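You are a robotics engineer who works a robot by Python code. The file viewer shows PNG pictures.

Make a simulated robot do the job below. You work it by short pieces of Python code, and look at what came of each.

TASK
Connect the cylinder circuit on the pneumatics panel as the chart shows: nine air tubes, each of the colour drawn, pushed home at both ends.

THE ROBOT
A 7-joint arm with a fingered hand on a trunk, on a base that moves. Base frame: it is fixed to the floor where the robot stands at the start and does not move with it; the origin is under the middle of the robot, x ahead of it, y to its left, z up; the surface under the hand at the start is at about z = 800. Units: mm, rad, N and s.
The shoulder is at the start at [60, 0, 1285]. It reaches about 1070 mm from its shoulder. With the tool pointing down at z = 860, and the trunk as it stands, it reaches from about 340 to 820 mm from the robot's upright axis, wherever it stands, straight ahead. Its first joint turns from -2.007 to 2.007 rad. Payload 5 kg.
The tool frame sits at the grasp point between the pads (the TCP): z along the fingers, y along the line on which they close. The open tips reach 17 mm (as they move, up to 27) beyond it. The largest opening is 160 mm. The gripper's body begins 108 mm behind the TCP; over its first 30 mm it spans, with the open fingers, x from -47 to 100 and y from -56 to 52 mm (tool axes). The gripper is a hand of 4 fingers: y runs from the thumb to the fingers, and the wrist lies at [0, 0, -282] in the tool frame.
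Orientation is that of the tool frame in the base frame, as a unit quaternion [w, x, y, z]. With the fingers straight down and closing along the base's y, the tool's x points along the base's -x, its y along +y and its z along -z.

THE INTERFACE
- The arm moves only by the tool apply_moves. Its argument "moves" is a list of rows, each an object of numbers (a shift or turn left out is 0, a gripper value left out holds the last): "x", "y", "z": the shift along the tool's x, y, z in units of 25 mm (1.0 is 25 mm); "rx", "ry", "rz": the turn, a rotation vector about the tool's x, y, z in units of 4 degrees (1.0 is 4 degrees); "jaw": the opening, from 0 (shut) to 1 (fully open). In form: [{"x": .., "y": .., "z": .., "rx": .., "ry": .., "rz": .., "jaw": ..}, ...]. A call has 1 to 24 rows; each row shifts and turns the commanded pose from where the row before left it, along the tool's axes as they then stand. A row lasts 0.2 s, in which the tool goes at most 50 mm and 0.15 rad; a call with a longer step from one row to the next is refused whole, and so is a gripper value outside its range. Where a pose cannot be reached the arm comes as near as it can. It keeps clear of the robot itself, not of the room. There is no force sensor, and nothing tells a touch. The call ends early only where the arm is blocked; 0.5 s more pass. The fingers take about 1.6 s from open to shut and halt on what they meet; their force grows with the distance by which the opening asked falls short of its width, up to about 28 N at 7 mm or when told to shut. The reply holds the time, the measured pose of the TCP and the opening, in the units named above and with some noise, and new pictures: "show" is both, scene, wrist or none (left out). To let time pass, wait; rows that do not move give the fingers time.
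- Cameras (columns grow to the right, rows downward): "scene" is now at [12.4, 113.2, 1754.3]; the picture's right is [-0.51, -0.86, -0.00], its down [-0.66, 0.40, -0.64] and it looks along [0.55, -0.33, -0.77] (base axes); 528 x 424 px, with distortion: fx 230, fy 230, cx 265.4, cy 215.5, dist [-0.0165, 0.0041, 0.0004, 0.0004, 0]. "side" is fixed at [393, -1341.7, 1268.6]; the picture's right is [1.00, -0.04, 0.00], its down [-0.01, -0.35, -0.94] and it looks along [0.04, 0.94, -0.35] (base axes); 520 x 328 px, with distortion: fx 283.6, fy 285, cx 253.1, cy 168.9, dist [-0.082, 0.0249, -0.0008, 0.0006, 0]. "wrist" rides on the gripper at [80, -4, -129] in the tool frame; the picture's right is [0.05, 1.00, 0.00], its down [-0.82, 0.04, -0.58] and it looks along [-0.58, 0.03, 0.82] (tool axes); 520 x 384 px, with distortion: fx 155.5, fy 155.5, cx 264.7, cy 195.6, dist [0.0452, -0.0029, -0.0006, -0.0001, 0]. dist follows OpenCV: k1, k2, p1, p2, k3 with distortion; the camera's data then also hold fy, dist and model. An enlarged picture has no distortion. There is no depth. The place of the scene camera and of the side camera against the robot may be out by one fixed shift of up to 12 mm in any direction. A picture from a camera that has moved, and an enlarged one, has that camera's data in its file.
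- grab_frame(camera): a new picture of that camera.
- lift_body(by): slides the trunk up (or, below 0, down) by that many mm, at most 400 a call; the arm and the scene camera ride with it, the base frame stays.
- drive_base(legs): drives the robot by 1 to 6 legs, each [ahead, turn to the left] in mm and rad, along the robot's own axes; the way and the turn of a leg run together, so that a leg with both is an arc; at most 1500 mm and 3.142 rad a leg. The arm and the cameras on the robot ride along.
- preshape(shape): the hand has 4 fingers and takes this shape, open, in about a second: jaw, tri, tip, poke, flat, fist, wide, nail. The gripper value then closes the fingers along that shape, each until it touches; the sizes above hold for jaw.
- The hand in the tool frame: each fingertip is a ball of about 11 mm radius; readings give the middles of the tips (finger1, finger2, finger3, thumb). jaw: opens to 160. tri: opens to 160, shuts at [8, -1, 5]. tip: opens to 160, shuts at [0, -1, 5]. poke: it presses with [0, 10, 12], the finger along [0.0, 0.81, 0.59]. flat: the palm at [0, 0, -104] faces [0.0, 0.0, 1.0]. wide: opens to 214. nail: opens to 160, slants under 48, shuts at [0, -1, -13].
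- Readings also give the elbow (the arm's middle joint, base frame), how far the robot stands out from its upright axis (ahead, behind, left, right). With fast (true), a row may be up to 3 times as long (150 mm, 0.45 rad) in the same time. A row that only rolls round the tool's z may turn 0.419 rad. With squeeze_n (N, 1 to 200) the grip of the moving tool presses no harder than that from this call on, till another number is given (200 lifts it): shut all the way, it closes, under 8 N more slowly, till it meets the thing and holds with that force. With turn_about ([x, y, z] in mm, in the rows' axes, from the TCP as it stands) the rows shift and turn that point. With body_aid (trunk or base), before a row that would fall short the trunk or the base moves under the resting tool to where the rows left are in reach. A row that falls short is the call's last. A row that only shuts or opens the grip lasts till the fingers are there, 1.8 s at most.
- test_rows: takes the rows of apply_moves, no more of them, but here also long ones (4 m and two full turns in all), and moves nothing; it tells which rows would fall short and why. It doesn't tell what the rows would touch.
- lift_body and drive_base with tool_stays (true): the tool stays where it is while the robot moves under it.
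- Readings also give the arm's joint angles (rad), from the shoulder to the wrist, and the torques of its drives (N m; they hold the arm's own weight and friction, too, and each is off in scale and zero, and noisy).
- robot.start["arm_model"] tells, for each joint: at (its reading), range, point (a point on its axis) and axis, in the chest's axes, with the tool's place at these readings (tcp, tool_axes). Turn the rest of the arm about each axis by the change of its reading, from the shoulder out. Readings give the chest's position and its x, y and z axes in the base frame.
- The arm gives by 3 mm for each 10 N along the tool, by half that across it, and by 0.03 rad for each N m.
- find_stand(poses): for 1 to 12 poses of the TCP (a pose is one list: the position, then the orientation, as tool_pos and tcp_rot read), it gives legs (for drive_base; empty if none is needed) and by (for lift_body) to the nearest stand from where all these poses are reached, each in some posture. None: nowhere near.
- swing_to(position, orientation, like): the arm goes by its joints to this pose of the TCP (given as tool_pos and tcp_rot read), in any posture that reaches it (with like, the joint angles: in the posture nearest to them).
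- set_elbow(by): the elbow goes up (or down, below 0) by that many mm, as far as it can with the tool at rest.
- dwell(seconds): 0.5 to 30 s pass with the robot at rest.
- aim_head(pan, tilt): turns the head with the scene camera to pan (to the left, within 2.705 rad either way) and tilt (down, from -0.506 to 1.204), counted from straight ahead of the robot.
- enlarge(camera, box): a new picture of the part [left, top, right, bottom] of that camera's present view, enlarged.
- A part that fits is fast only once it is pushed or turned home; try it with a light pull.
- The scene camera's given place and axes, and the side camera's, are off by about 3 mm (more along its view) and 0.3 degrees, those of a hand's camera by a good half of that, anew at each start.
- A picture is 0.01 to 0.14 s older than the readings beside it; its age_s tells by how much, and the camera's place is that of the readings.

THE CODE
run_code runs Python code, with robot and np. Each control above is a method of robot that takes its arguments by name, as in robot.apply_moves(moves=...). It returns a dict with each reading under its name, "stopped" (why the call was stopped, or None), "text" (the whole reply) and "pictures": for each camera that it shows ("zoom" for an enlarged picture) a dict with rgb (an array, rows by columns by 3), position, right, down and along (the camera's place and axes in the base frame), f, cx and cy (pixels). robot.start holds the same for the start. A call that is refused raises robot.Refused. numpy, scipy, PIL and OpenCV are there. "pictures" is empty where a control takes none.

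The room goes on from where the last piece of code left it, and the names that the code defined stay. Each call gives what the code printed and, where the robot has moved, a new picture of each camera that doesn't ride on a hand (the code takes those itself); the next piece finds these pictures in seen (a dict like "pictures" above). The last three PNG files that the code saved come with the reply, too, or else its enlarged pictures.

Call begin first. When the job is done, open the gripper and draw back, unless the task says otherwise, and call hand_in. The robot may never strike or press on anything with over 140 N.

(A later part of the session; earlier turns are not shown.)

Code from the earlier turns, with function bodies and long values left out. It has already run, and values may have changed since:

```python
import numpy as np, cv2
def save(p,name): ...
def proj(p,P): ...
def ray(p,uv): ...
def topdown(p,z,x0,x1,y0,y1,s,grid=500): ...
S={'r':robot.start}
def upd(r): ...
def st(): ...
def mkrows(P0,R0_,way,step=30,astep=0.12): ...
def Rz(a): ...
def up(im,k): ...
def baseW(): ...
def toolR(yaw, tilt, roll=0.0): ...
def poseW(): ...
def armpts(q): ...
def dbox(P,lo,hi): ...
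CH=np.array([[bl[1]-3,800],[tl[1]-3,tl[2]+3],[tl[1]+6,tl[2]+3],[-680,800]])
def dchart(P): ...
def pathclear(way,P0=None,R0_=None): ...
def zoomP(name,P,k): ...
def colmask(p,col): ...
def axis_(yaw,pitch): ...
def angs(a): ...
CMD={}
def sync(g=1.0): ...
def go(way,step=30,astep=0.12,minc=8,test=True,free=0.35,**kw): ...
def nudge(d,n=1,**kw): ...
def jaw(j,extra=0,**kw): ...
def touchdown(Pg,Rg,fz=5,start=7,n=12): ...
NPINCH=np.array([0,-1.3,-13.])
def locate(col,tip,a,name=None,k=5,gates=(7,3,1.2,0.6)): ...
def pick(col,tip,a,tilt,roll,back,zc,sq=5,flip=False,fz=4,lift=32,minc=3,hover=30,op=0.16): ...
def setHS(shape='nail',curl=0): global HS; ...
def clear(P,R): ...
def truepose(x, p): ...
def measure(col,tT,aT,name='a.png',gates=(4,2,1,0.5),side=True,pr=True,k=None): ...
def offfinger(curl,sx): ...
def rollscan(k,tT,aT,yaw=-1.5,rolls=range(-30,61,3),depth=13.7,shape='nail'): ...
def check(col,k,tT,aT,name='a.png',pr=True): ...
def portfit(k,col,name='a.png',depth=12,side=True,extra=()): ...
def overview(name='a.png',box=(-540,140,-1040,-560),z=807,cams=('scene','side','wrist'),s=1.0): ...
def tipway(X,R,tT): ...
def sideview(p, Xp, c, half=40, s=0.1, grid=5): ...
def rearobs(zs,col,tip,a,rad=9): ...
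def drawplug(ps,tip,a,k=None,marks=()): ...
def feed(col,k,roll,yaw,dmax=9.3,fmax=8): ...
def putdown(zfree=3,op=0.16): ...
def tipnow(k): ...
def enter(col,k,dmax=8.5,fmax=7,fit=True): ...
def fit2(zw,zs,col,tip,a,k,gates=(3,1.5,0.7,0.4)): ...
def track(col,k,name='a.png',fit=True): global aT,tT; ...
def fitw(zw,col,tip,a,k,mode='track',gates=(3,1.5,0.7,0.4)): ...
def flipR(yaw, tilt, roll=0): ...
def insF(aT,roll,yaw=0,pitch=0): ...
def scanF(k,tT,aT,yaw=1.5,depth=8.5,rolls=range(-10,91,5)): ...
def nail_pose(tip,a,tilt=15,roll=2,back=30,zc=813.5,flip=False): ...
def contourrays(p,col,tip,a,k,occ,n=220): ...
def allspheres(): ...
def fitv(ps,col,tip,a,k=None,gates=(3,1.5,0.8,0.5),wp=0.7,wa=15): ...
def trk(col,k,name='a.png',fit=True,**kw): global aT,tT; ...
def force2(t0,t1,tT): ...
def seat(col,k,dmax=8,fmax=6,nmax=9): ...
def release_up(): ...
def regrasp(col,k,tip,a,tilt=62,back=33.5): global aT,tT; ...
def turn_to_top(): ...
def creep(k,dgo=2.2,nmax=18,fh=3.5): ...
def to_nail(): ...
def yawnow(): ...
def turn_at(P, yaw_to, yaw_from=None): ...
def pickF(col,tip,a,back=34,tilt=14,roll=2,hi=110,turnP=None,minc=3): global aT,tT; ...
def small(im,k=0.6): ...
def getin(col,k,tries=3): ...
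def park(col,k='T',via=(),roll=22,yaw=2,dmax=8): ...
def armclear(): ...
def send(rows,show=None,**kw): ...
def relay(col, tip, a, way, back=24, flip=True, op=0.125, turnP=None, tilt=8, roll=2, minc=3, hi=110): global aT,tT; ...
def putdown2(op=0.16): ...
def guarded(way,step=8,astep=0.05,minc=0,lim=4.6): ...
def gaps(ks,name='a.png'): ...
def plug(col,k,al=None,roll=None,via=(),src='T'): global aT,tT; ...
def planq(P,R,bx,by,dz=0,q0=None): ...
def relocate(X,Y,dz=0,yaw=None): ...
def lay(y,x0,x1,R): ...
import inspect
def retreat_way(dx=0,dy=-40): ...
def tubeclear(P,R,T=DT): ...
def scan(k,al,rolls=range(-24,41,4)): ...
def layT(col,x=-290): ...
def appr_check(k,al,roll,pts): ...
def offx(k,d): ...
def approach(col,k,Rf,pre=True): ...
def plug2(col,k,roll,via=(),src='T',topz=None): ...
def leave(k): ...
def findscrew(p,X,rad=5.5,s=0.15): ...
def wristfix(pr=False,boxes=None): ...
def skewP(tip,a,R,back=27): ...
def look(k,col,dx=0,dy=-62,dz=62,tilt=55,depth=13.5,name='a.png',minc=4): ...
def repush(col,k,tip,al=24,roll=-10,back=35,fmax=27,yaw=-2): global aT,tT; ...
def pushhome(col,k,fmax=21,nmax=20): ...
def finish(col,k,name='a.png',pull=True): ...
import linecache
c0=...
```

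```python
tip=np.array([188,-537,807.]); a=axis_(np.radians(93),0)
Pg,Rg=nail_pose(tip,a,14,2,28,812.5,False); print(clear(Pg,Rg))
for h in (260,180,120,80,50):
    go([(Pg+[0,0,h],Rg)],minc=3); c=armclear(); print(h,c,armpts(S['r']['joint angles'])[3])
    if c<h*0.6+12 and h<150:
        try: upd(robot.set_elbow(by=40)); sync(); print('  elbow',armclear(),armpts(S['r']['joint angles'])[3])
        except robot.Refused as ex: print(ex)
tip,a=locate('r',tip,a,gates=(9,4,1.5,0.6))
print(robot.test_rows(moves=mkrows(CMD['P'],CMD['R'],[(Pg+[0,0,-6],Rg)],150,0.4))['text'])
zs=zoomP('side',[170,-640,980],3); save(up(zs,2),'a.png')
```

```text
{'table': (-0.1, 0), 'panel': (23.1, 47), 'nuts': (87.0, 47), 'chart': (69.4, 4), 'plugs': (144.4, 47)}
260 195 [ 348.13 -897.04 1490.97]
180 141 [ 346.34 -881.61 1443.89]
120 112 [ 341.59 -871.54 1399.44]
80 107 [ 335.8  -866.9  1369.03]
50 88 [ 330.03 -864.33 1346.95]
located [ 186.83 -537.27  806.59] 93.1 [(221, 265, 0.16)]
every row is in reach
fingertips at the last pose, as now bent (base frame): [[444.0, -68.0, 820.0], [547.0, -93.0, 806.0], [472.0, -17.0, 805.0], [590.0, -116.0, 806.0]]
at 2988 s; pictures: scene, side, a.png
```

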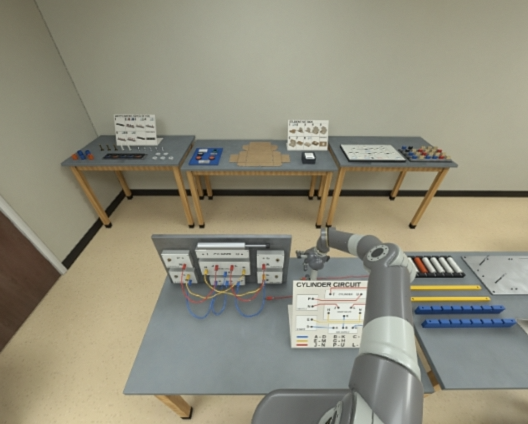

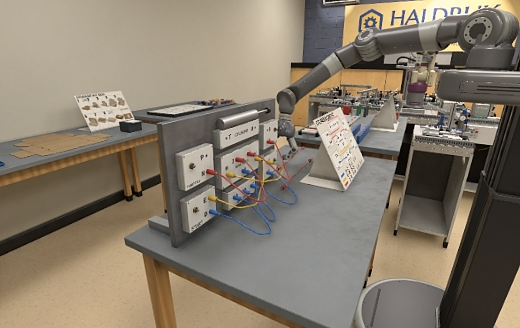

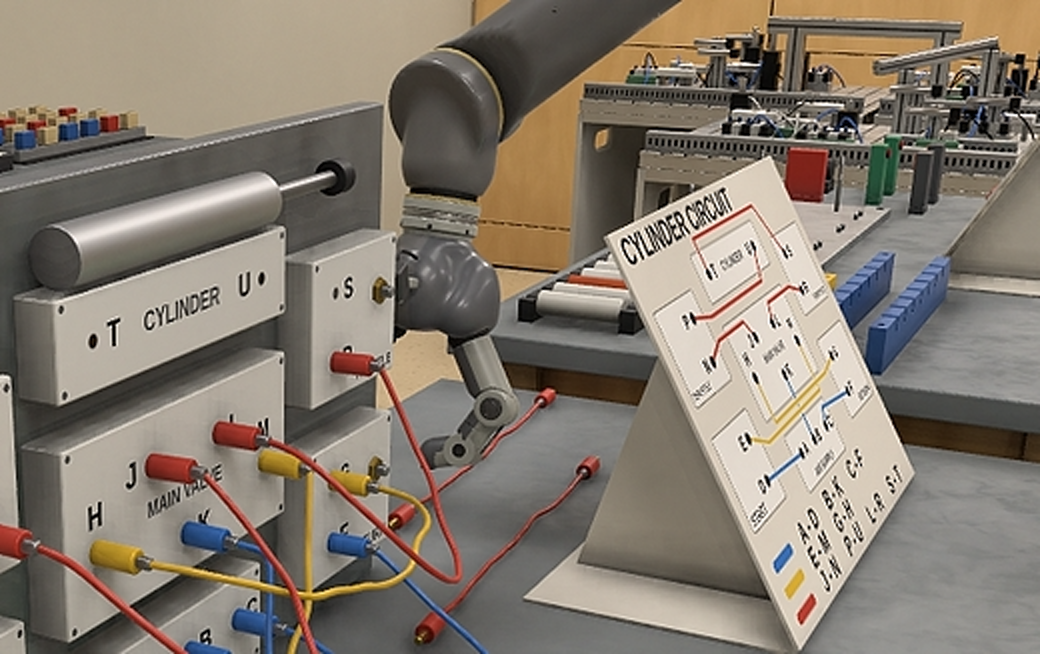

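```python
tT,aT=pick('r',tip,a,14,2,28,812.5,lift=16,minc=3); print(armclear())
r=jaw(0,1,squeeze_n=12); setHS('nail',1)
Rg=CMD['R']
guarded([tipway([195,-540,900],Rg,tT),tipway([220,-560,1050],Rg,tT),tipway([250,-600,1235],Rg,tT)],step=16,minc=3)
zs=zoomP('side',[200,-640,1020],2.5); save(up(zs,2),'a.png'); print(S['r']['width'])
Rl=toolR(90,11,3)
way=[tipway([-20,-648,1235],Rl,tT),tipway([-30,-850,1235],Rl,tT),tipway([-110,-955,1235],Rl,tT),tipway([-120,-955,1160],Rl,tT),tipway([-260,-955,1040],Rl,tT),tipway([-440,-955,850],Rl,tT)]
print(robot.test_rows(moves=mkrows(CMD['P'],CMD['R'],way,150,0.4)[:24])['text'],pathclear(way,CMD['P'],CMD['R']))
```

```text
located [ 188.07 -537.12  806.98] 93.1 [(195, 225, 0.13)]
touch -1.4 [0.24 0.32 0.3 ] [813.06 811.73 812.8 ] [-0.27 -0.85  5.27]
closed 7.6 [[29.8, 106.1, -1.6], [0.3, 11.7, -11.7], [-30.5, 119.2, -10.5], [0.7, -19.5, -14.1]] [811.68 808.29 812.63] [-1.    3.08  2.52]
lifted 6.9 [[30.0, 101.3, 2.8], [0.0, 11.2, -10.8], [-30.4, 104.4, -0.2], [0.7, -19.5, -14.1]]
61
4.6
every row is in reach
fingertips at the last pose, as now bent (base frame): [[485.0, -832.0, 851.0], [575.0, -851.0, 856.0], [517.0, -782.0, 841.0], [601.0, -866.0, 857.0]] {'table': (35.5, 34), 'panel': (81.4, 34), 'nuts': (187.0, 34), 'chart': (99.0, 0), 'plugs': (209.2, 34)}
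at 3019 s; pictures: scene, side, a.png
```

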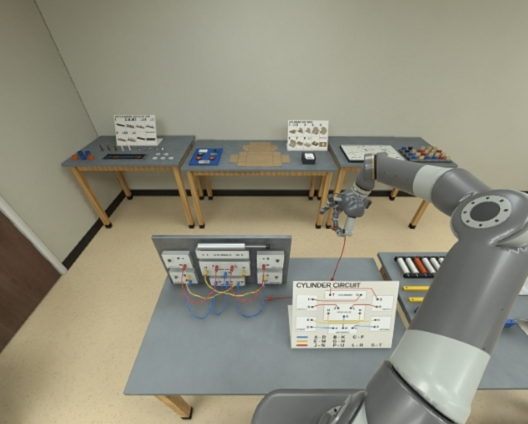

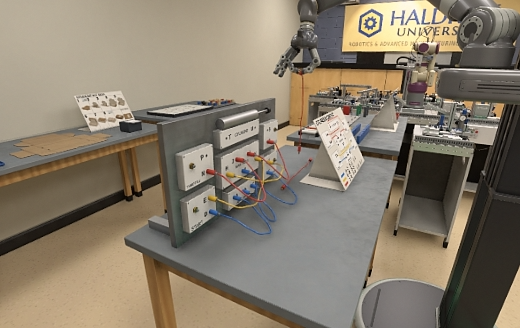

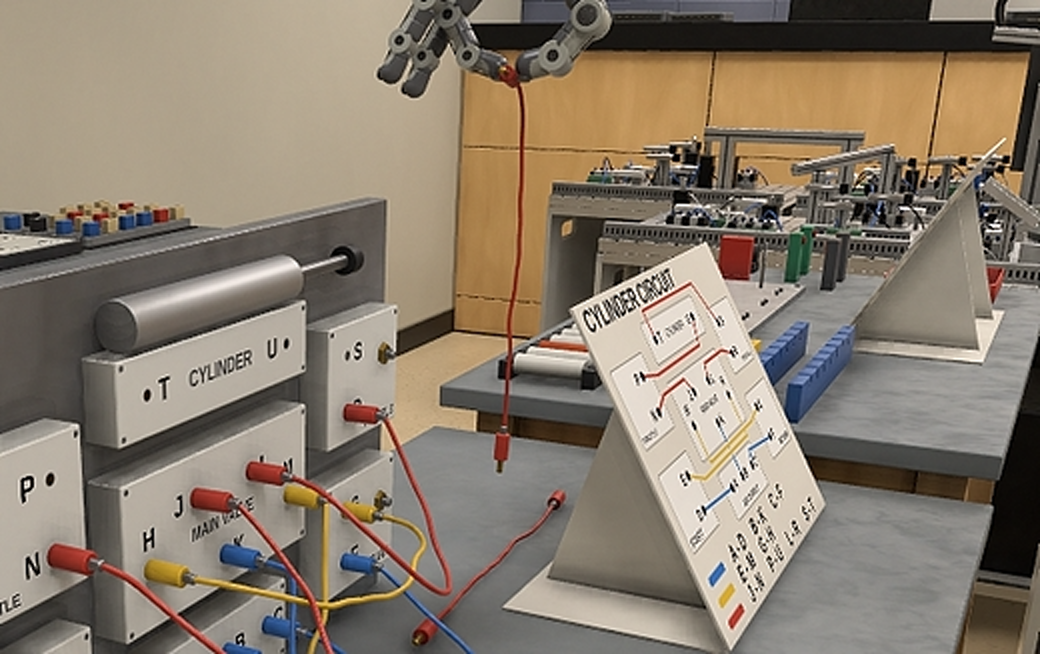

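```python
def hang(guess,col='r'):
    ps=[zoomP('side',guess,5),zoomP('scene',guess,6)]; out=[]
    for p in ps:
        m=colmask(p,col); m=cv2.morphologyEx(m,cv2.MORPH_OPEN,np.ones((9,9))); N,lab,stt,cen=cv2.connectedComponentsWithStats(m); u0=proj(p,np.array(guess,float))
        c=[cen[i] for i in range(1,N) if 80<stt[i,4]<4000]; out.append(min(c,key=lambda x:np.linalg.norm(x-u0)))
    A=np.zeros((3,3)); b=np.zeros(3)
    for p,u in zip(ps,out):
        d=np.array(ray(p,u)).reshape(-1)[-3:]; d=d/np.linalg.norm(d); M=np.eye(3)-np.outer(d,d); A+=M; b+=M@p['position']
    return np.linalg.solve(A,b)
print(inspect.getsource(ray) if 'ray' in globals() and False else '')
P,R=poseW(); print(P+R@tT,hang([335,-600,880]))
```

```text
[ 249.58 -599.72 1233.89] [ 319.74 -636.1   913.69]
at 3019 s; pictures: 5944_zoom.png, 5946_zoom.png
```

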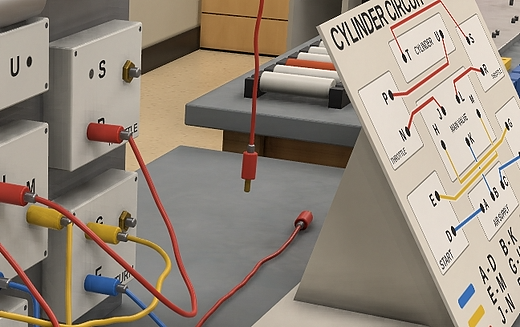

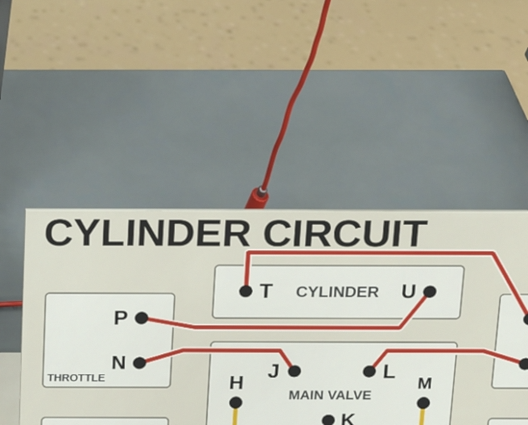

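```python
go([tipway([120,-640,1240],Rl,tT),tipway([-20,-648,1240],Rl,tT)],step=14,minc=20); upd(robot.dwell(seconds=1.5))
go([tipway([-25,-870,1240],Rl,tT)],step=14,minc=20); upd(robot.dwell(seconds=1.0))
a1=zoomP('side',[0,-850,1000],2)['rgb']
tip4,a4=lay(-955,-110,-440,Rl)
go([([-300,-850,1100],toolR(60,10))]); overview('b.png',cams=('side','wrist')); save(a1,'a.png')
```

```text
at 3056 s; pictures: scene, side, b.png, a.png
```

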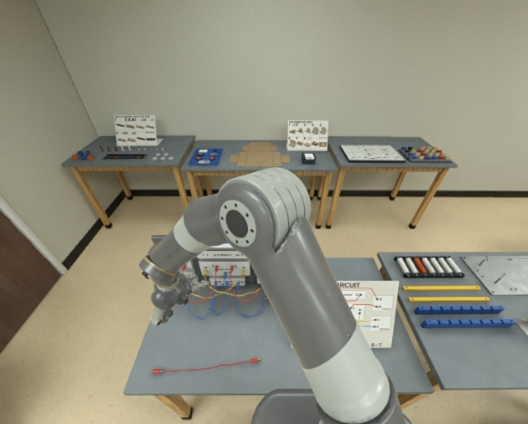

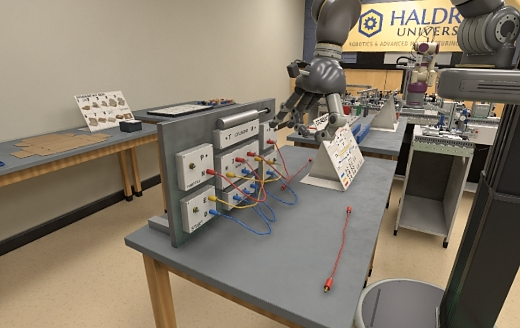

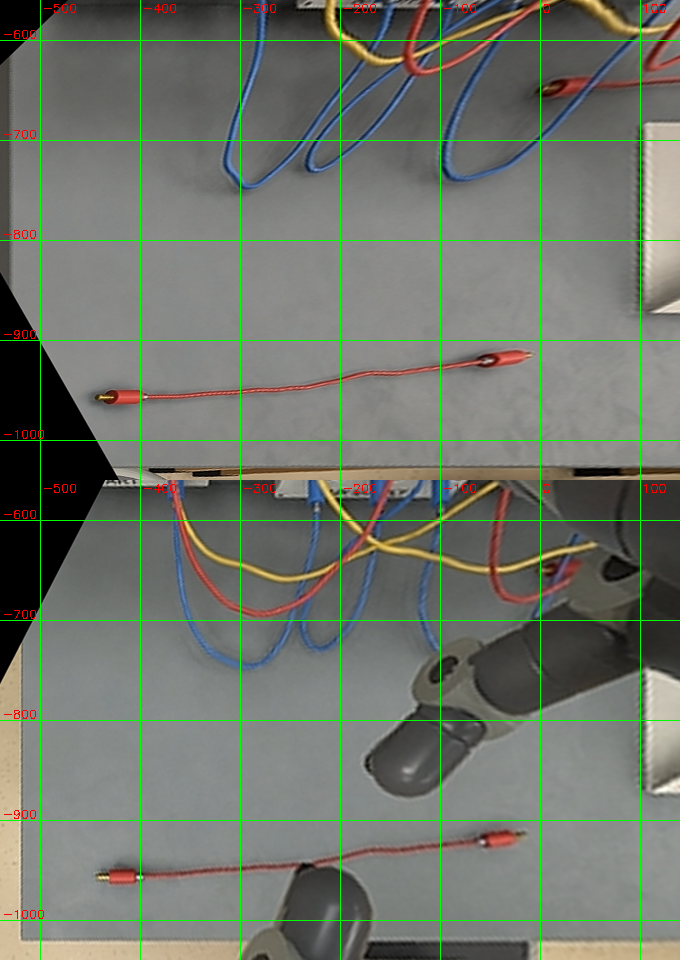

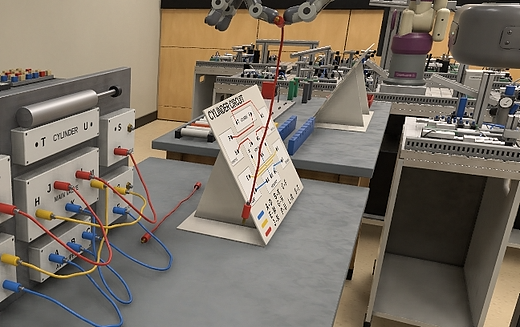

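```python
setHS('nail',0)
go([([-100,-780,1260],toolR(80,5)),([330,-620,1230],toolR(90,0)),([400,-570,1130],toolR(90,-5,2))],step=30); print(armclear())
p=zoomP('wrist',[380,-680,850],2.0); S['pa']=p; a1=p['rgb']
go([([480,-570,1130],toolR(90,-5,2))]); p=zoomP('wrist',[400,-680,850],2.0); S['pb']=p
save(np.vstack([np.hstack([a1,p['rgb']]),np.hstack([topdown(S['pa'],803,170,586,-800,-520,0.8,50),topdown(p,803,170,586,-800,-520,0.8,50)])]),'a.png')
```

```text
310
at 3064 s; pictures: scene, side, a.png
```

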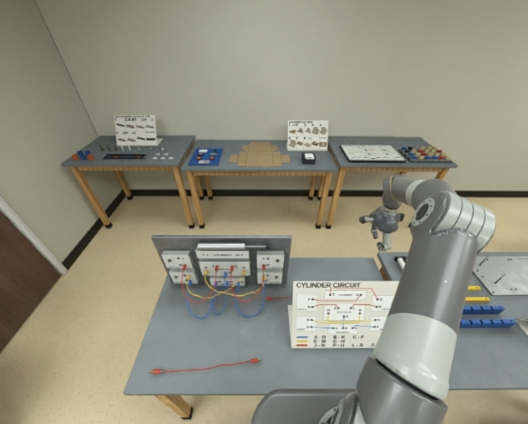

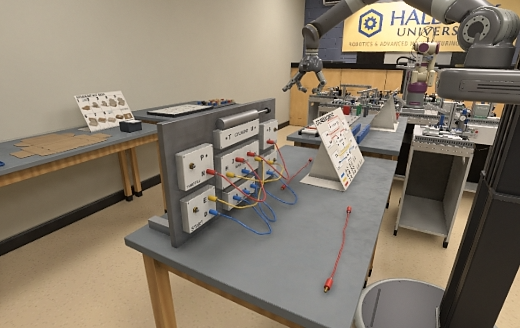

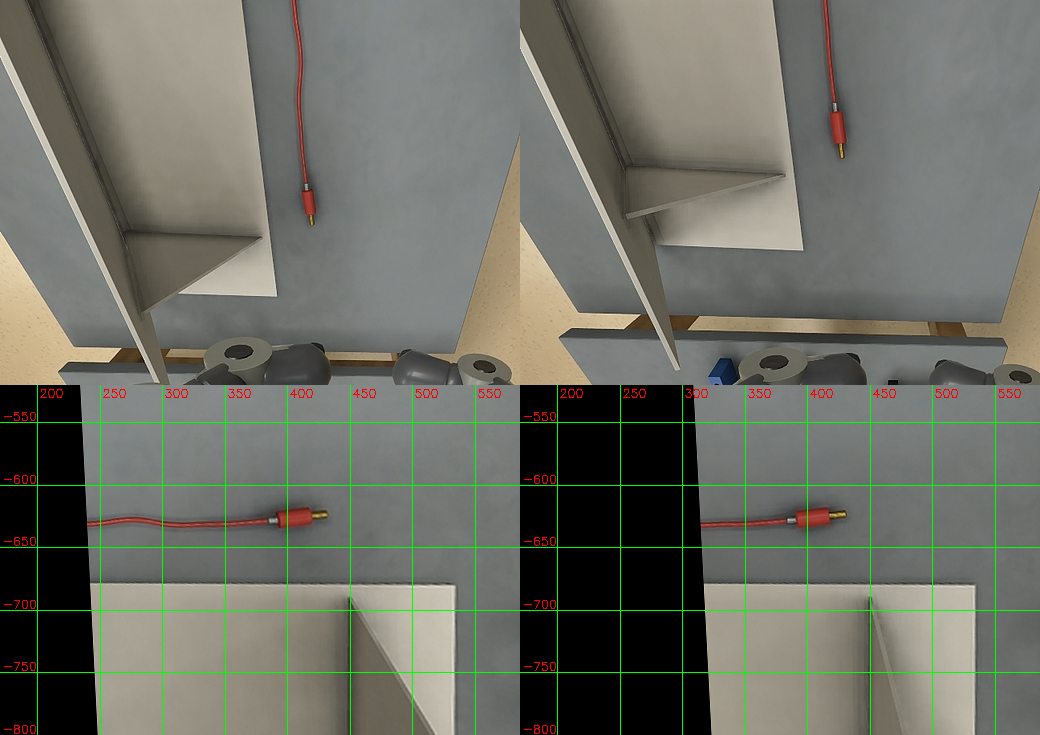

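```python
print(CH); dchart_solid=dchart
def dprism(P,poly,x0,x1):
    d2=np.array([-cv2.pointPolygonTest(np.array(poly,np.float32),(float(p[1]),float(p[2])),True) for p in P])
    d=np.c_[d2,np.maximum(x0-P[:,0],P[:,0]-x1)]; return np.linalg.norm(np.maximum(d,0),axis=1)+np.minimum(d.max(1),0)
def dchart_open(P):
    board=[(-872,800),(-722,1065),(-712,1060),(-860,800)]; rib=[(-868,800),(-730,1040),(-686,800)]
    return np.min([dprism(P,board,111,540),dprism(P,rib,192,204),dprism(P,rib,446,459),dbox(P,[110,-872,790],[538,-677,805])],axis=0)
dchart=dchart_open
tip=np.array([431,-623,807.]); a=axis_(np.radians(-84),0)
for ty,tilt in [(96,-8),(96,-14),(86,-14),(78,-14),(72,-16)]:
    R=toolR(ty,tilt,2); P=skewP(tip,a,R); p,h=baseW()
    print(ty,tilt,clear(P,R),pathclear([(P+[0,0,60],R),(P+[0,25,150],R),(P+[0,40,300],R)],P,R)['chart'],planq(P,R,p[0],p[1],80)[1:])
```

```text
[[-872.34  800.  ]
 [-721.95 1065.58]
 [-712.95 1065.58]
 [-680.    800.  ]]
96 -8 {'table': (-0.1, 0), 'panel': (182.6, 47), 'nuts': (219.4, 47), 'chart': (1.4, 2), 'plugs': (280.9, 47)} (10.1, 2) (np.float64(0.0), 15, array([ 284.  , -852.04, 1399.62]))
96 -14 {'table': (-0.1, 0), 'panel': (173.4, 47), 'nuts': (209.3, 47), 'chart': (1.2, 2), 'plugs': (270.7, 47)} (9.9, 2) (np.float64(0.0), 11, array([ 244.45, -840.74, 1399.85]))
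86 -14 {'table': (-0.1, 0), 'panel': (165.2, 47), 'nuts': (205.5, 47), 'chart': (1.3, 2), 'plugs': (268.6, 47)} (10.0, 2) (np.float64(0.0), 19, array([ 236.37, -838.35, 1392.19]))
78 -14 {'table': (-0.1, 0), 'panel': (162.0, 47), 'nuts': (205.9, 47), 'chart': (2.0, 2), 'plugs': (269.9, 47)} (10.5, 2) (np.float64(0.0), 25, array([ 232.04, -837.06, 1385.4 ]))
72 -16 {'table': (-1.0, 21), 'panel': (156.9, 52), 'nuts': (204.1, 52), 'chart': (2.9, 2), 'plugs': (269.2, 47)} (11.0, 2) (np.float64(0.0), 32, array([ 219.2 , -834.4 , 1376.13]))
at 3064 s; pictures: none, as the robot has not moved
```

```python
Rg=toolR(80,-14,1); Pg=skewP(tip,a,Rg); print(clear(Pg,Rg))
for h,dy in ((280,45),(190,35),(120,20),(70,6),(40,0)):
    go([(Pg+[0,dy,h],Rg)],minc=5); c=armclear(); print(h,c,armpts(S['r']['joint angles'])[3])
    if c<h*0.75+22 and h<150:
        try: upd(robot.set_elbow(by=40)); sync(); print('  elbow',armclear(),armpts(S['r']['joint angles'])[3])
        except robot.Refused as ex: print(ex)
tip,a=locate('r',tip,a,gates=(9,4,1.5,0.6),name='b.png')
zs=zoomP('side',[370,-680,1000],3); save(up(zs,2),'a.png')
```

```text
{'table': (-2.1, 21), 'panel': (162.4, 47), 'nuts': (205.8, 47), 'chart': (2.4, 2), 'plugs': (269.6, 47)}
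280 250 [ 276.71 -900.38 1565.49]
190 182 [ 285.05 -878.95 1520.59]
120 118 [ 286.78 -864.34 1480.39]
70 72 [ 286.62 -855.57 1449.35]
  elbow 72 [ 287.39 -855.85 1449.68]
40 50 [ 288.11 -850.88 1427.49]
  elbow 50 [ 288.27 -851.11 1428.28]
located [ 431.94 -621.98  806.97] -83.3 [(163, 256, 0.13)]
at 3070 s; pictures: scene, side, b.png, a.png
```

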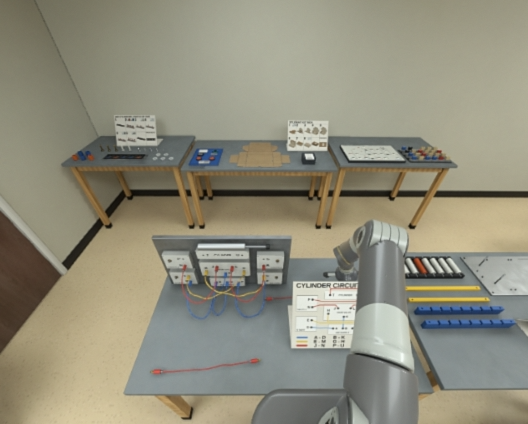

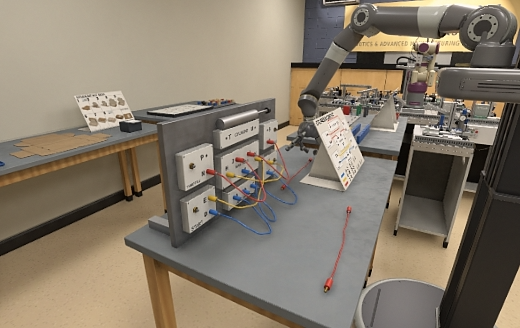

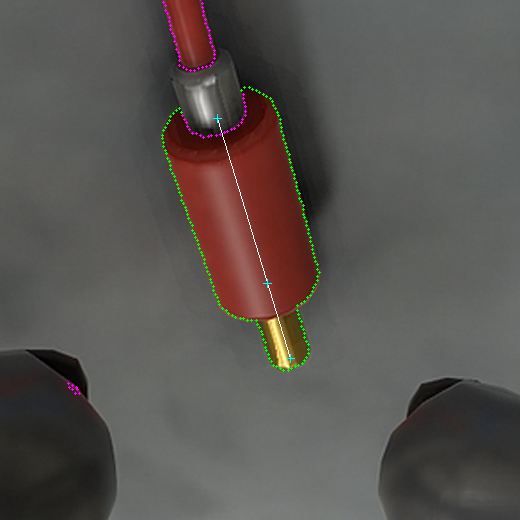

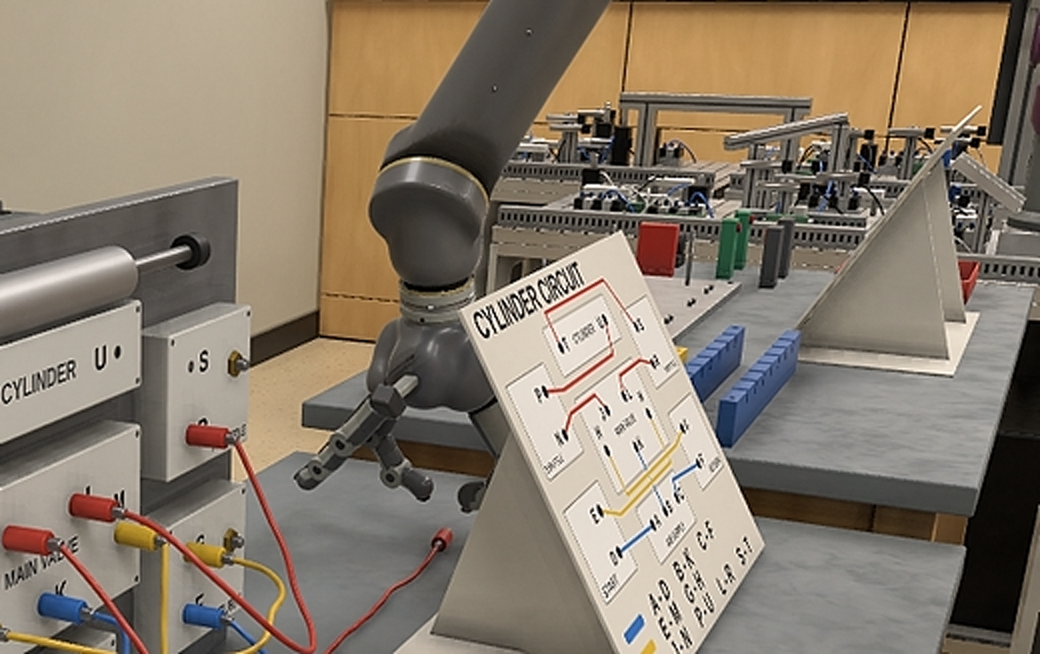

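```python
Rg=toolR(80,-14,1.8); Pg=skewP(tip,a,Rg)
go([(Pg+[0,0,20],Rg)],minc=1,test=False); t0=touchdown(Pg,Rg,fz=4,start=5)
r=jaw(0,2,squeeze_n=5); print(r['width'],armclear())
nudge([0,4,16],2); r=jaw(0,1,squeeze_n=12); print(r['width']); setHS('nail',1)
P,R=poseW(); aT=R.T@axis_(np.radians(-97),0); tT=NPINCH+R.T@np.array([0,0,-5.5])+aT*27
zw=zoomP('wrist',P+R@(tT-aT*16),4.5); tp,ap,info,ro,pts=fitv([zw],'r',P+R@tT,R@aT,gates=(5,3,1.5,0.6),wp=0.4,wa=6); a1=drawplug([zw],tp,ap); print(tp,np.degrees(angs(ap)),info)
tT=R.T@(tp-P); aT=R.T@ap; save(a1,'b.png')
if r['width']>3.5:
    Rg=CMD['R']; print(guarded([tipway([440,-600,900],Rg,tT),tipway([440,-585,1050],Rg,tT),tipway([400,-600,1240],Rg,tT)],step=16,minc=3))
zs=zoomP('side',[250,-640,1020],2.5); save(up(zs,2),'a.png'); print(S['r']['width'])
```

```text
touch -2.1 [ 0.67  0.49 -0.63] [812.14 824.98 813.63] [0.14 0.28 4.91]
ARM CLEARANCE 24
10.8 24
4.7
[ 433.47 -624.79  817.25] [-99.8    4.34] [198]
2.4
4.9
at 3101 s; pictures: scene, side, b.png, a.png
```

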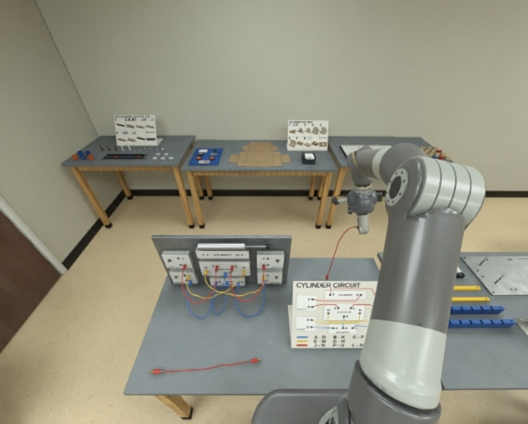

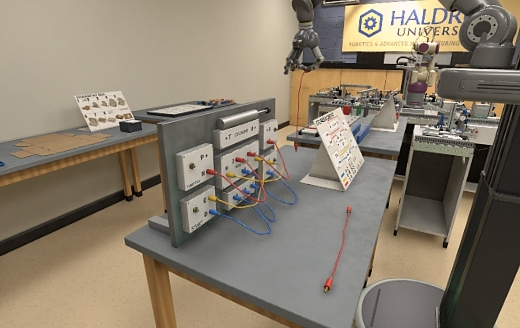

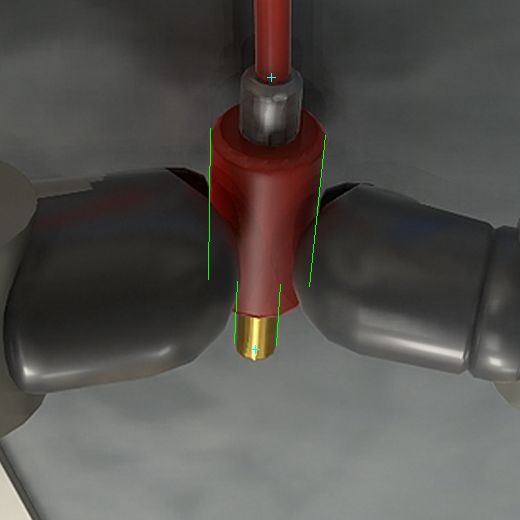

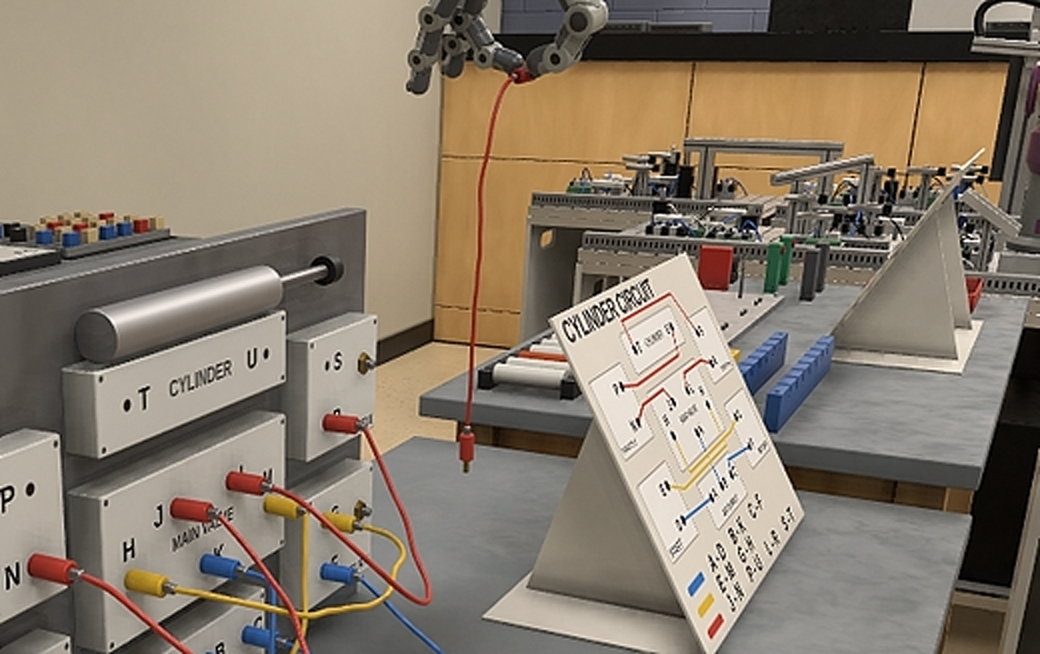

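```python
dchart=dchart_solid
go([tipway([260,-645,1245],flipR(-90,14,2),tT),tipway([165,-650,1245],flipR(-90,14,2),tT)],step=14,minc=20); upd(robot.dwell(seconds=1.5))
go([tipway([160,-800,1245],flipR(-90,14,2),tT),tipway([60,-800,1245],flipR(-60,14,2),tT),tipway([-60,-760,1245],flipR(0,14,2),tT),tipway([-120,-800,1245],flipR(60,14,2),tT)],step=14,astep=0.08,minc=20); upd(robot.dwell(seconds=1.0))
a1=zoomP('side',[-50,-850,1000],2)['rgb']; save(a1,'a.png')
Rl=flipR(70,10,3)
way=[tipway([-130,-815,1235],Rl,tT),tipway([-140,-815,1160],Rl,tT),tipway([-270,-825,1040],Rl,tT),tipway([-440,-835,850],Rl,tT)]
print(robot.test_rows(moves=mkrows(CMD['P'],CMD['R'],way,150,0.4)[:24])['text'],pathclear(way,CMD['P'],CMD['R']),S['r']['width'])
```

```text
every row is in reach
fingertips at the last pose, as now bent (base frame): [[574.0, -863.0, 846.0], [501.0, -812.0, 862.0], [527.0, -899.0, 857.0], [483.0, -789.0, 863.0]] {'table': (41.4, 21), 'panel': (162.6, 4), 'nuts': (167.8, 4), 'chart': (99.0, 0), 'plugs': (145.9, 4)} 4.2
at 3118 s; pictures: scene, side, a.png
```

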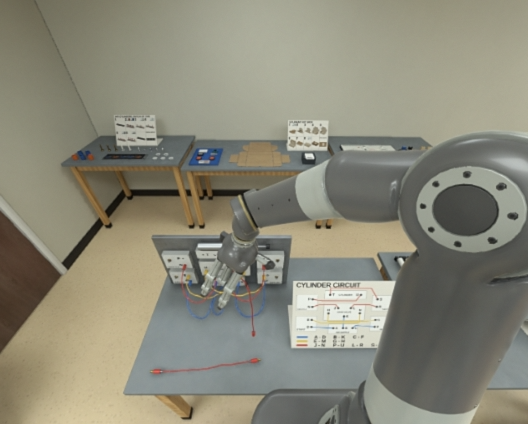

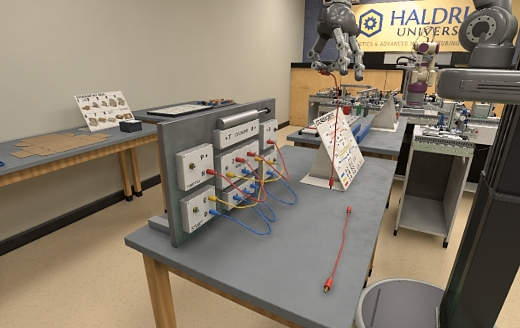

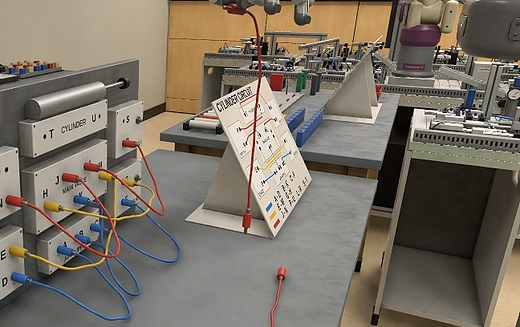

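```python
Rl=flipR(80,10,3)
go([tipway([-135,-810,1235],Rl,tT)],step=12,minc=5); upd(robot.dwell(seconds=1.0))
go([tipway([-145,-810,1160],Rl,tT),tipway([-280,-808,1040],Rl,tT),tipway([-445,-803,850],Rl,tT)],step=12,minc=5)
tip3,a3=putdown2(); print(tip3,np.degrees(angs(a3)))
nudge([0,-20,120],5); setHS('nail',0)
relocate(-160,-1410,dz=-80,yaw=180)
go([([-250,-830,1100],toolR(180,0))]); overview('b.png',cams=('side','scene')); print(baseW())
```

```text
[-444.58 -801.28  807.  ] [79.94  0.  ]
(array([ -149.21, -1411.34]), np.float64(0.010875416505844449))
{'time': 3154.6, 'tool_pos': [650.7, -569.2, 1180.8], 'tcp_rot': [0.002, 0.963, -0.27, 0.002], 'width': 25.9, 'joint angles': [0.305, 0.305, 0.297, 1.866, -0.417, 1.159, -1.862], 'robot x, y, heading': [1111.7, -882.2, 2.585], 'chest position': [1110.8, -884.4, 1288.6], 'elbow': [953.3, -747.1, 1649.0]}
(array([ -149.21, -1411.34]), np.float64(0.008875416505844225))
at 3156 s; pictures: scene, side, b.png
```

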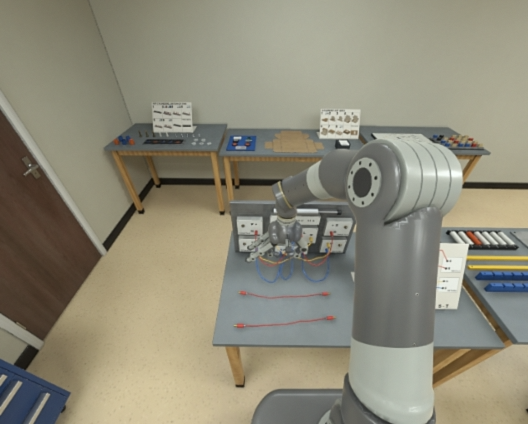

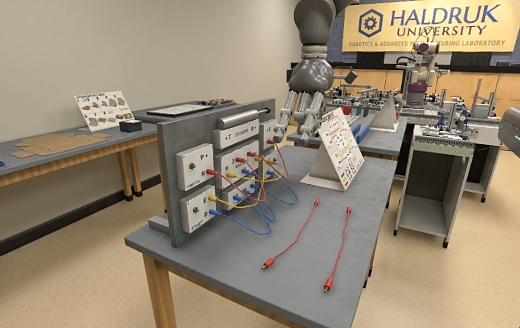

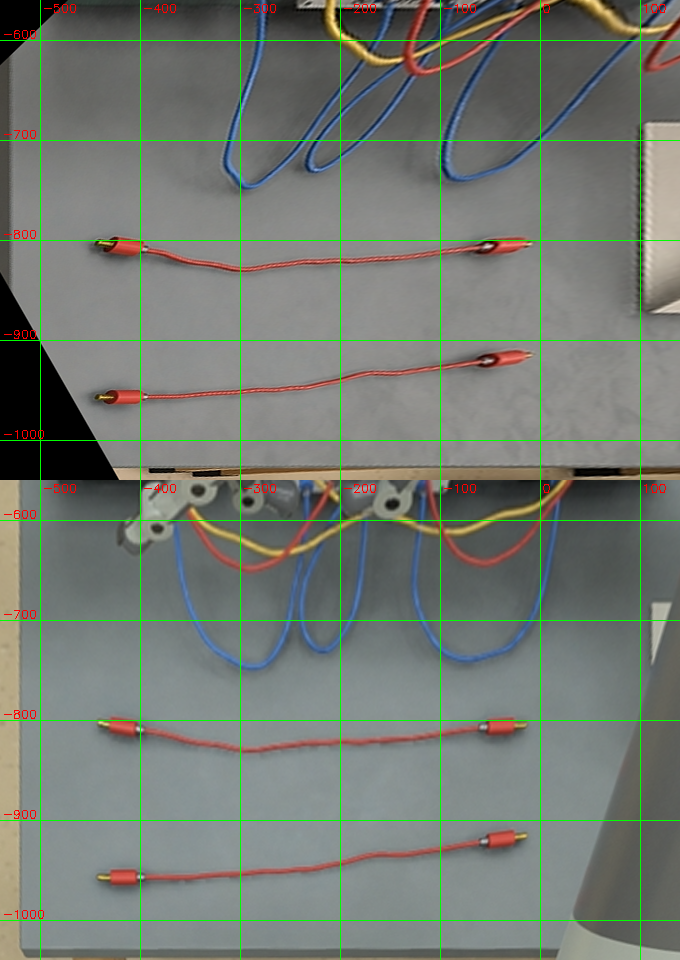

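```python
pickF('r',np.array([-443,-803,807.]),axis_(np.radians(84),0),turnP=[-400,-850,1030])
save(S['pickim'],'b.png')
go([tipway([-430,-815,960],flipR(78,14,2),tT),tipway([-370,-820,1130],flipR(55,14,2),tT),tipway([-310,-830,1240],flipR(25,14,2),tT)],step=14,astep=0.08,minc=5)
def layT(col,x=-290,y=-845):
    go([tipway([x,y,1235],flipR(0,14,2),tT)],step=15,astep=0.08,minc=10); upd(robot.dwell(seconds=1.5))
    go([tipway([x+5,y+20,1175],flipR(0,14,2),tT),tipway([x+10,y+75,1110],flipR(0,14,2),tT)],step=12,minc=10)
    park(col)
layT('r',y=-815); scan('P',23); scan('U',23); scan('U',18)
```

```text
clear {'table': (-0.1, 0), 'panel': (141.1, 4), 'nuts': (131.2, 4), 'chart': (99.0, 0), 'plugs': (107.7, 4)}
located [-445.85 -802.89  806.99] 79.5 [(148, 228, 0.14)]
located [-446.22 -801.79  806.95] 79.6 [(151, 238, 0.18)]
touch -1.1 [-1.57  0.84  0.8 ] [814.02 824.25 813.01] [0.79 1.02 5.32]
closed 9.1 [[29.9, 122.6, -11.8], [0.2, 13.1, -12.0], [-30.2, 115.4, -6.0], [-0.6, -18.8, -15.1]] [812.28 817.64 814.28] [ 0.95 -2.34  4.78]
lifted 8.1 [[30.2, 106.2, -1.2], [-0.4, 11.8, -11.9], [-29.8, 105.0, 1.4], [-0.3, -18.8, -13.8]]
held w 6.0 tT [-31.27  -2.27  -2.9 ] al 86.3 pinch-to-tip 31.9 [95] [ 0.07  1.16  0.55  1.61 -0.76  0.52 -2.35]
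tip-port [ -0.18 -45.95  -2.79] yaw,pitch [ 6.23 -5.37] moved [-2.01 -2.85 -1.72] [186, 82] ro 3.5 n 6 w 4.0
tip-port [  1.5  -16.31  -1.01] yaw,pitch [1.86 0.13] moved [-0.69 -0.04  0.16] [187, 121] ro 0.5 n 3 w 4.0
tip-port [ 0.32 -4.22  0.92] yaw,pitch [1.82 0.11] moved [ 1.98 -0.53  0.73] [139, 119] ro 1.6 n 2 w 4.0
(0.3 -4.2 0.9|-0) (0.4 -4.3 0.9|-1) (1.5 -4.9 -0.5|0) (-0.2 -1.8 0.4|0) (-0.1 -1.4 0.2|0) (0.7 0.6 0.3|1) (0.4 0.6 -0.1|-0) (0.5 0.6 -0.1|-0) (1.2 3.4 -0.3|-1) free
tip-port [ 1.54  2.72 -0.09] yaw,pitch [-1.18 -0.57] moved [-0.5  -1.76  0.25] [105, 118] ro 0.6 n 2 w 4.0
(0.3 3.2 0.3|-2 0) (-1.3 3.2 0.6|-4 -1) (-0.6 6.1 -0.0|-4 1) (0.5 7.8 1.2|-5 1)
tip-port [ 0.96  7.71 -0.07] yaw,pitch [-0.3   0.96] moved [ 0.55  0.88 -1.75] [104, 138] ro 3.0 n 2 w 3.3
T front [-0.6  -5.14  0.22] yaw,pitch [1.01 2.21] [(109, 244, 0.25), (69, 239, 0.18)]
P 23 -24:-0pl/-0 -20:1pa/6 -16:-1pa/13 -12:-1pa/15 -8:-1pa/15 -4:-1pa/17 0:-2pa/22 4:-2pa/26 8:-2pa/25 12:-3pa/24 16:-8pa/22 20:-9pa/21 24:-8pa/20 28:-4pa/18 32:-2pa/17 36:1pa/16 40:5pa/14
U 23 -24:-8pl/-8 -20:-6pl/-6 -16:-1pa/0 -12:2pa/6 -8:5pa/13 -4:0pa/19 0:-4pa/26 4:-4pa/33 8:-5pa/40 12:-5pa/47 16:-5pa/54 20:-4pa/54 24:-1pa/52 28:4pa/50 32:5pa/47 36:5pa/45 40:5pa/43
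U 18 -24:-10pl/-10 -20:-8pl/-8 -16:-2pl/-2 -12:4pa/5 -8:5pa/12 -4:1pa/18 0:-2pa/25 4:-2pa/32 8:-2pa/39 12:-2pa/46 16:-2pa/53 20:-2pa/52 24:2pa/50 28:5pa/48 32:5pa/46 36:5pa/44 40:5pa/41
at 3210 s; pictures: scene, side, b.png, a.png
```

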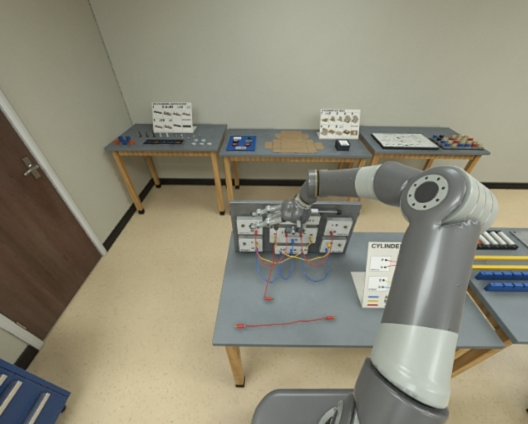

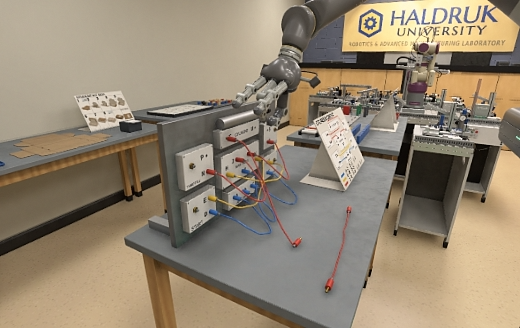

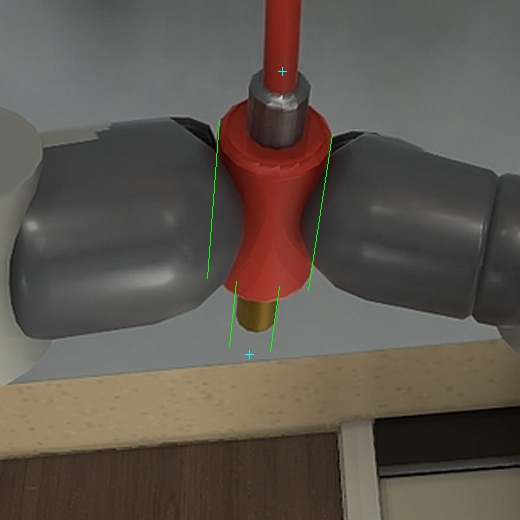

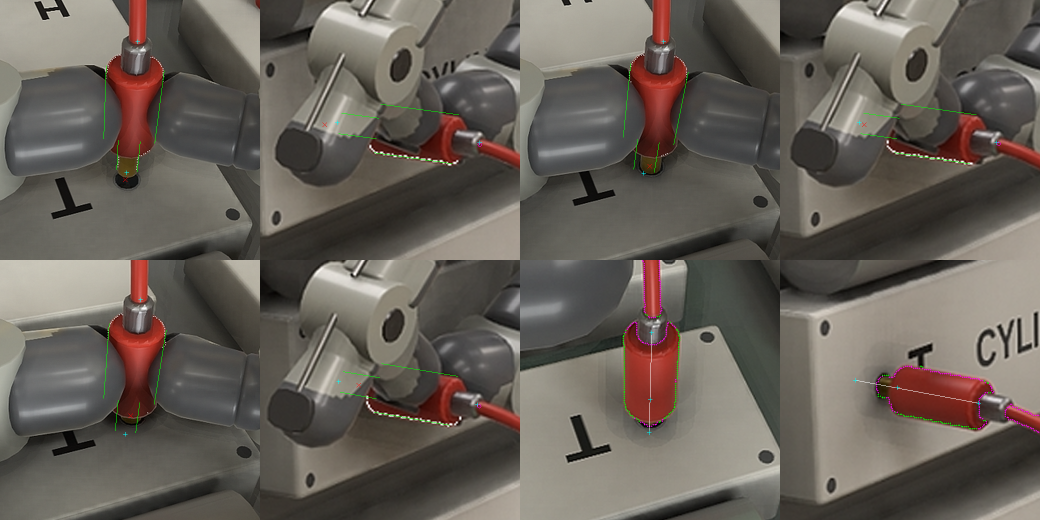

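```python
plug('r','P',al=22,roll=2)
guarded([([-200,-760,1130],toolR(0,30))],step=14); overview('b.png',cams=('side','wrist'))
```

```text
T front [ 0.33 -6.29 -0.61] yaw,pitch [0.74 1.31] [(142, 260, 0.19), (85, 238, 0.23)]
grip error [-0.08 -2.34 -0.18]
9.7 [[29.8, 105.6, 0.0], [0.0, 14.1, 6.5], [-30.6, 103.8, -0.2], [0.1, -16.8, 4.2]] [ 0.21  3.53 -0.38]
pull [6.7 1.2 1.9 0.9]
tip-port [ -1.11 -22.24   0.11] yaw,pitch [1.37 1.28] moved [ 1.93 -0.59  0.01] [149, 109] ro None n 8 w 9.7
al 21.7 pinch-to-tip 32.1
carry lag 2.7
tip-port [ -0.81 -14.45  -0.38] yaw,pitch [-1.29  1.33] moved [-3.14  1.8  -1.53] [222, 79] ro None n 8 w 9.8
tip-port [ 0.96 -4.76 -0.79] yaw,pitch [-2.4  -0.53] moved [ 1.39 -1.14  1.81] [129, 53] ro None n 8 w 9.8
(1.0 -4.8 -0.8|0) (1.4 -3.6 0.0|-3) (1.5 -3.7 -0.2|-1) (-0.8 -1.8 1.8|-0) (-0.3 -0.1 0.0|0) (-0.5 -0.4 0.1|2) (1.0 1.4 -0.6|-1) (0.6 1.9 1.0|-1) (1.0 3.2 -0.6|-2) free
tip-port [ 0.38  3.7  -1.05] yaw,pitch [-2.53  2.64] moved [-1.24 -0.13 -1.4 ] [151, 0] ro None n 6 w 9.8
(-1.9 5.0 -1.8|0 -1) (-1.0 5.8 -0.9|-3 -2) (-1.2 7.0 -1.2|-3 -2) (-1.3 9.8 -1.5|-7 0) (-0.9 9.3 -1.2|-8 -1) (-0.5 9.5 -0.5|-6 -3) (-1.1 11.6 -1.8|-12 -2) (-0.7 15.1 -0.8|-10 -4) (-0.8 15.6 -0.7|-13 -2) (-0.9 15.9 -0.7|-15 -2) (-0.8 16.1 -0.7|-18 -3) (-0.9 16.9 -2.0|-23 -3)
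pull [-4.7, -3.8, -1.2, 1.1, 6.4]
{'table': (217.4, 32), 'panel': (11.6, 0), 'nuts': (18.5, 1), 'chart': (99.0, 0), 'plugs': (35.4, 0)}
retreat lag 2.4
P front [ 0.38  0.31 -0.32] yaw,pitch [ 0.13 -2.45] [(122, 253, 0.19), (107, 262, 0.22)]
at 3297 s; pictures: scene, side, a.png, b.png
```

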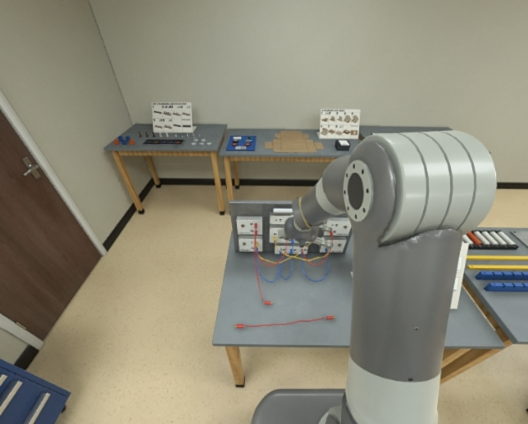

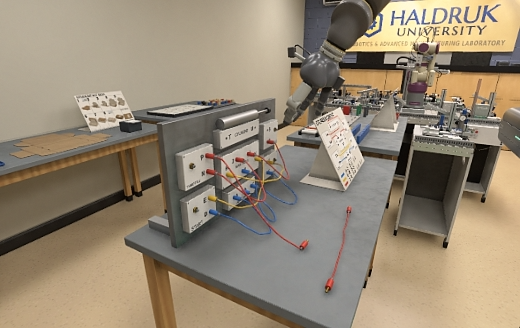

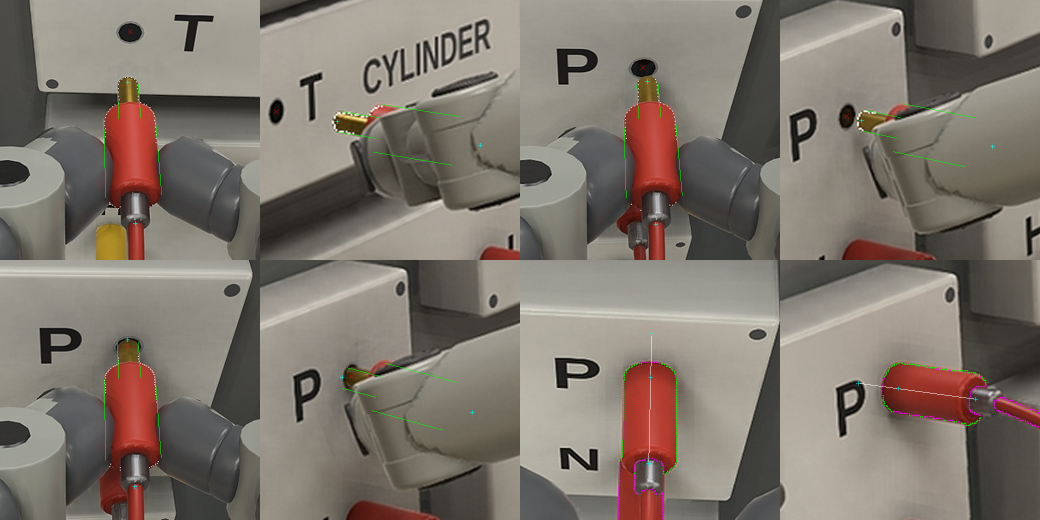

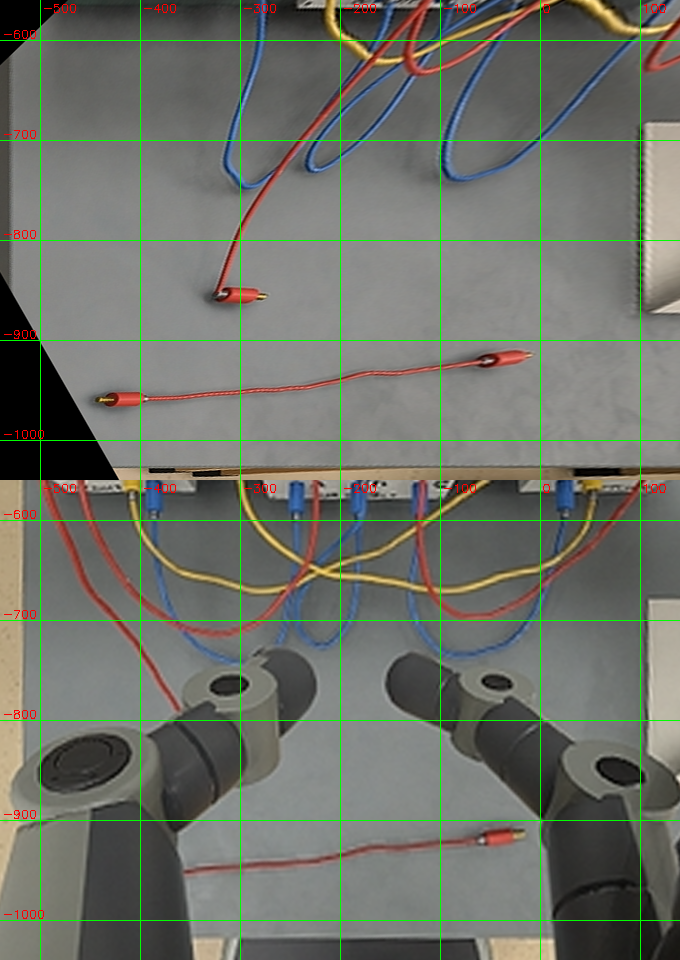

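```python
turn_at([-280,-880,1060],252); to_nail(); jaw(0.16)
tip=np.array([-274,-856,807.]); a=axis_(np.radians(-91),0); Rg=toolR(252,6,3); Pg=skewP(tip,a,Rg,26)
go([(Pg+[10,-20,110],Rg),(Pg+[0,-4,42],Rg)],step=15,minc=6)
tip,a=locate('r',tip,a,gates=(9,4,1.5,0.6),name='b.png')
Pg=skewP(tip,a,Rg,26); print(clear(Pg,Rg))
save(up(zoomP('side',[-310,-820,870],3.5),2),'a.png')
```

```text
located [-279.62 -855.95  806.98] -93.4 [(190, 224, 0.16)]
{'table': (-0.3, 0), 'panel': (183.1, 52), 'nuts': (188.3, 52), 'chart': (99.0, 0), 'plugs': (155.0, 52)}
at 3313 s; pictures: scene, side, b.png, a.png
```

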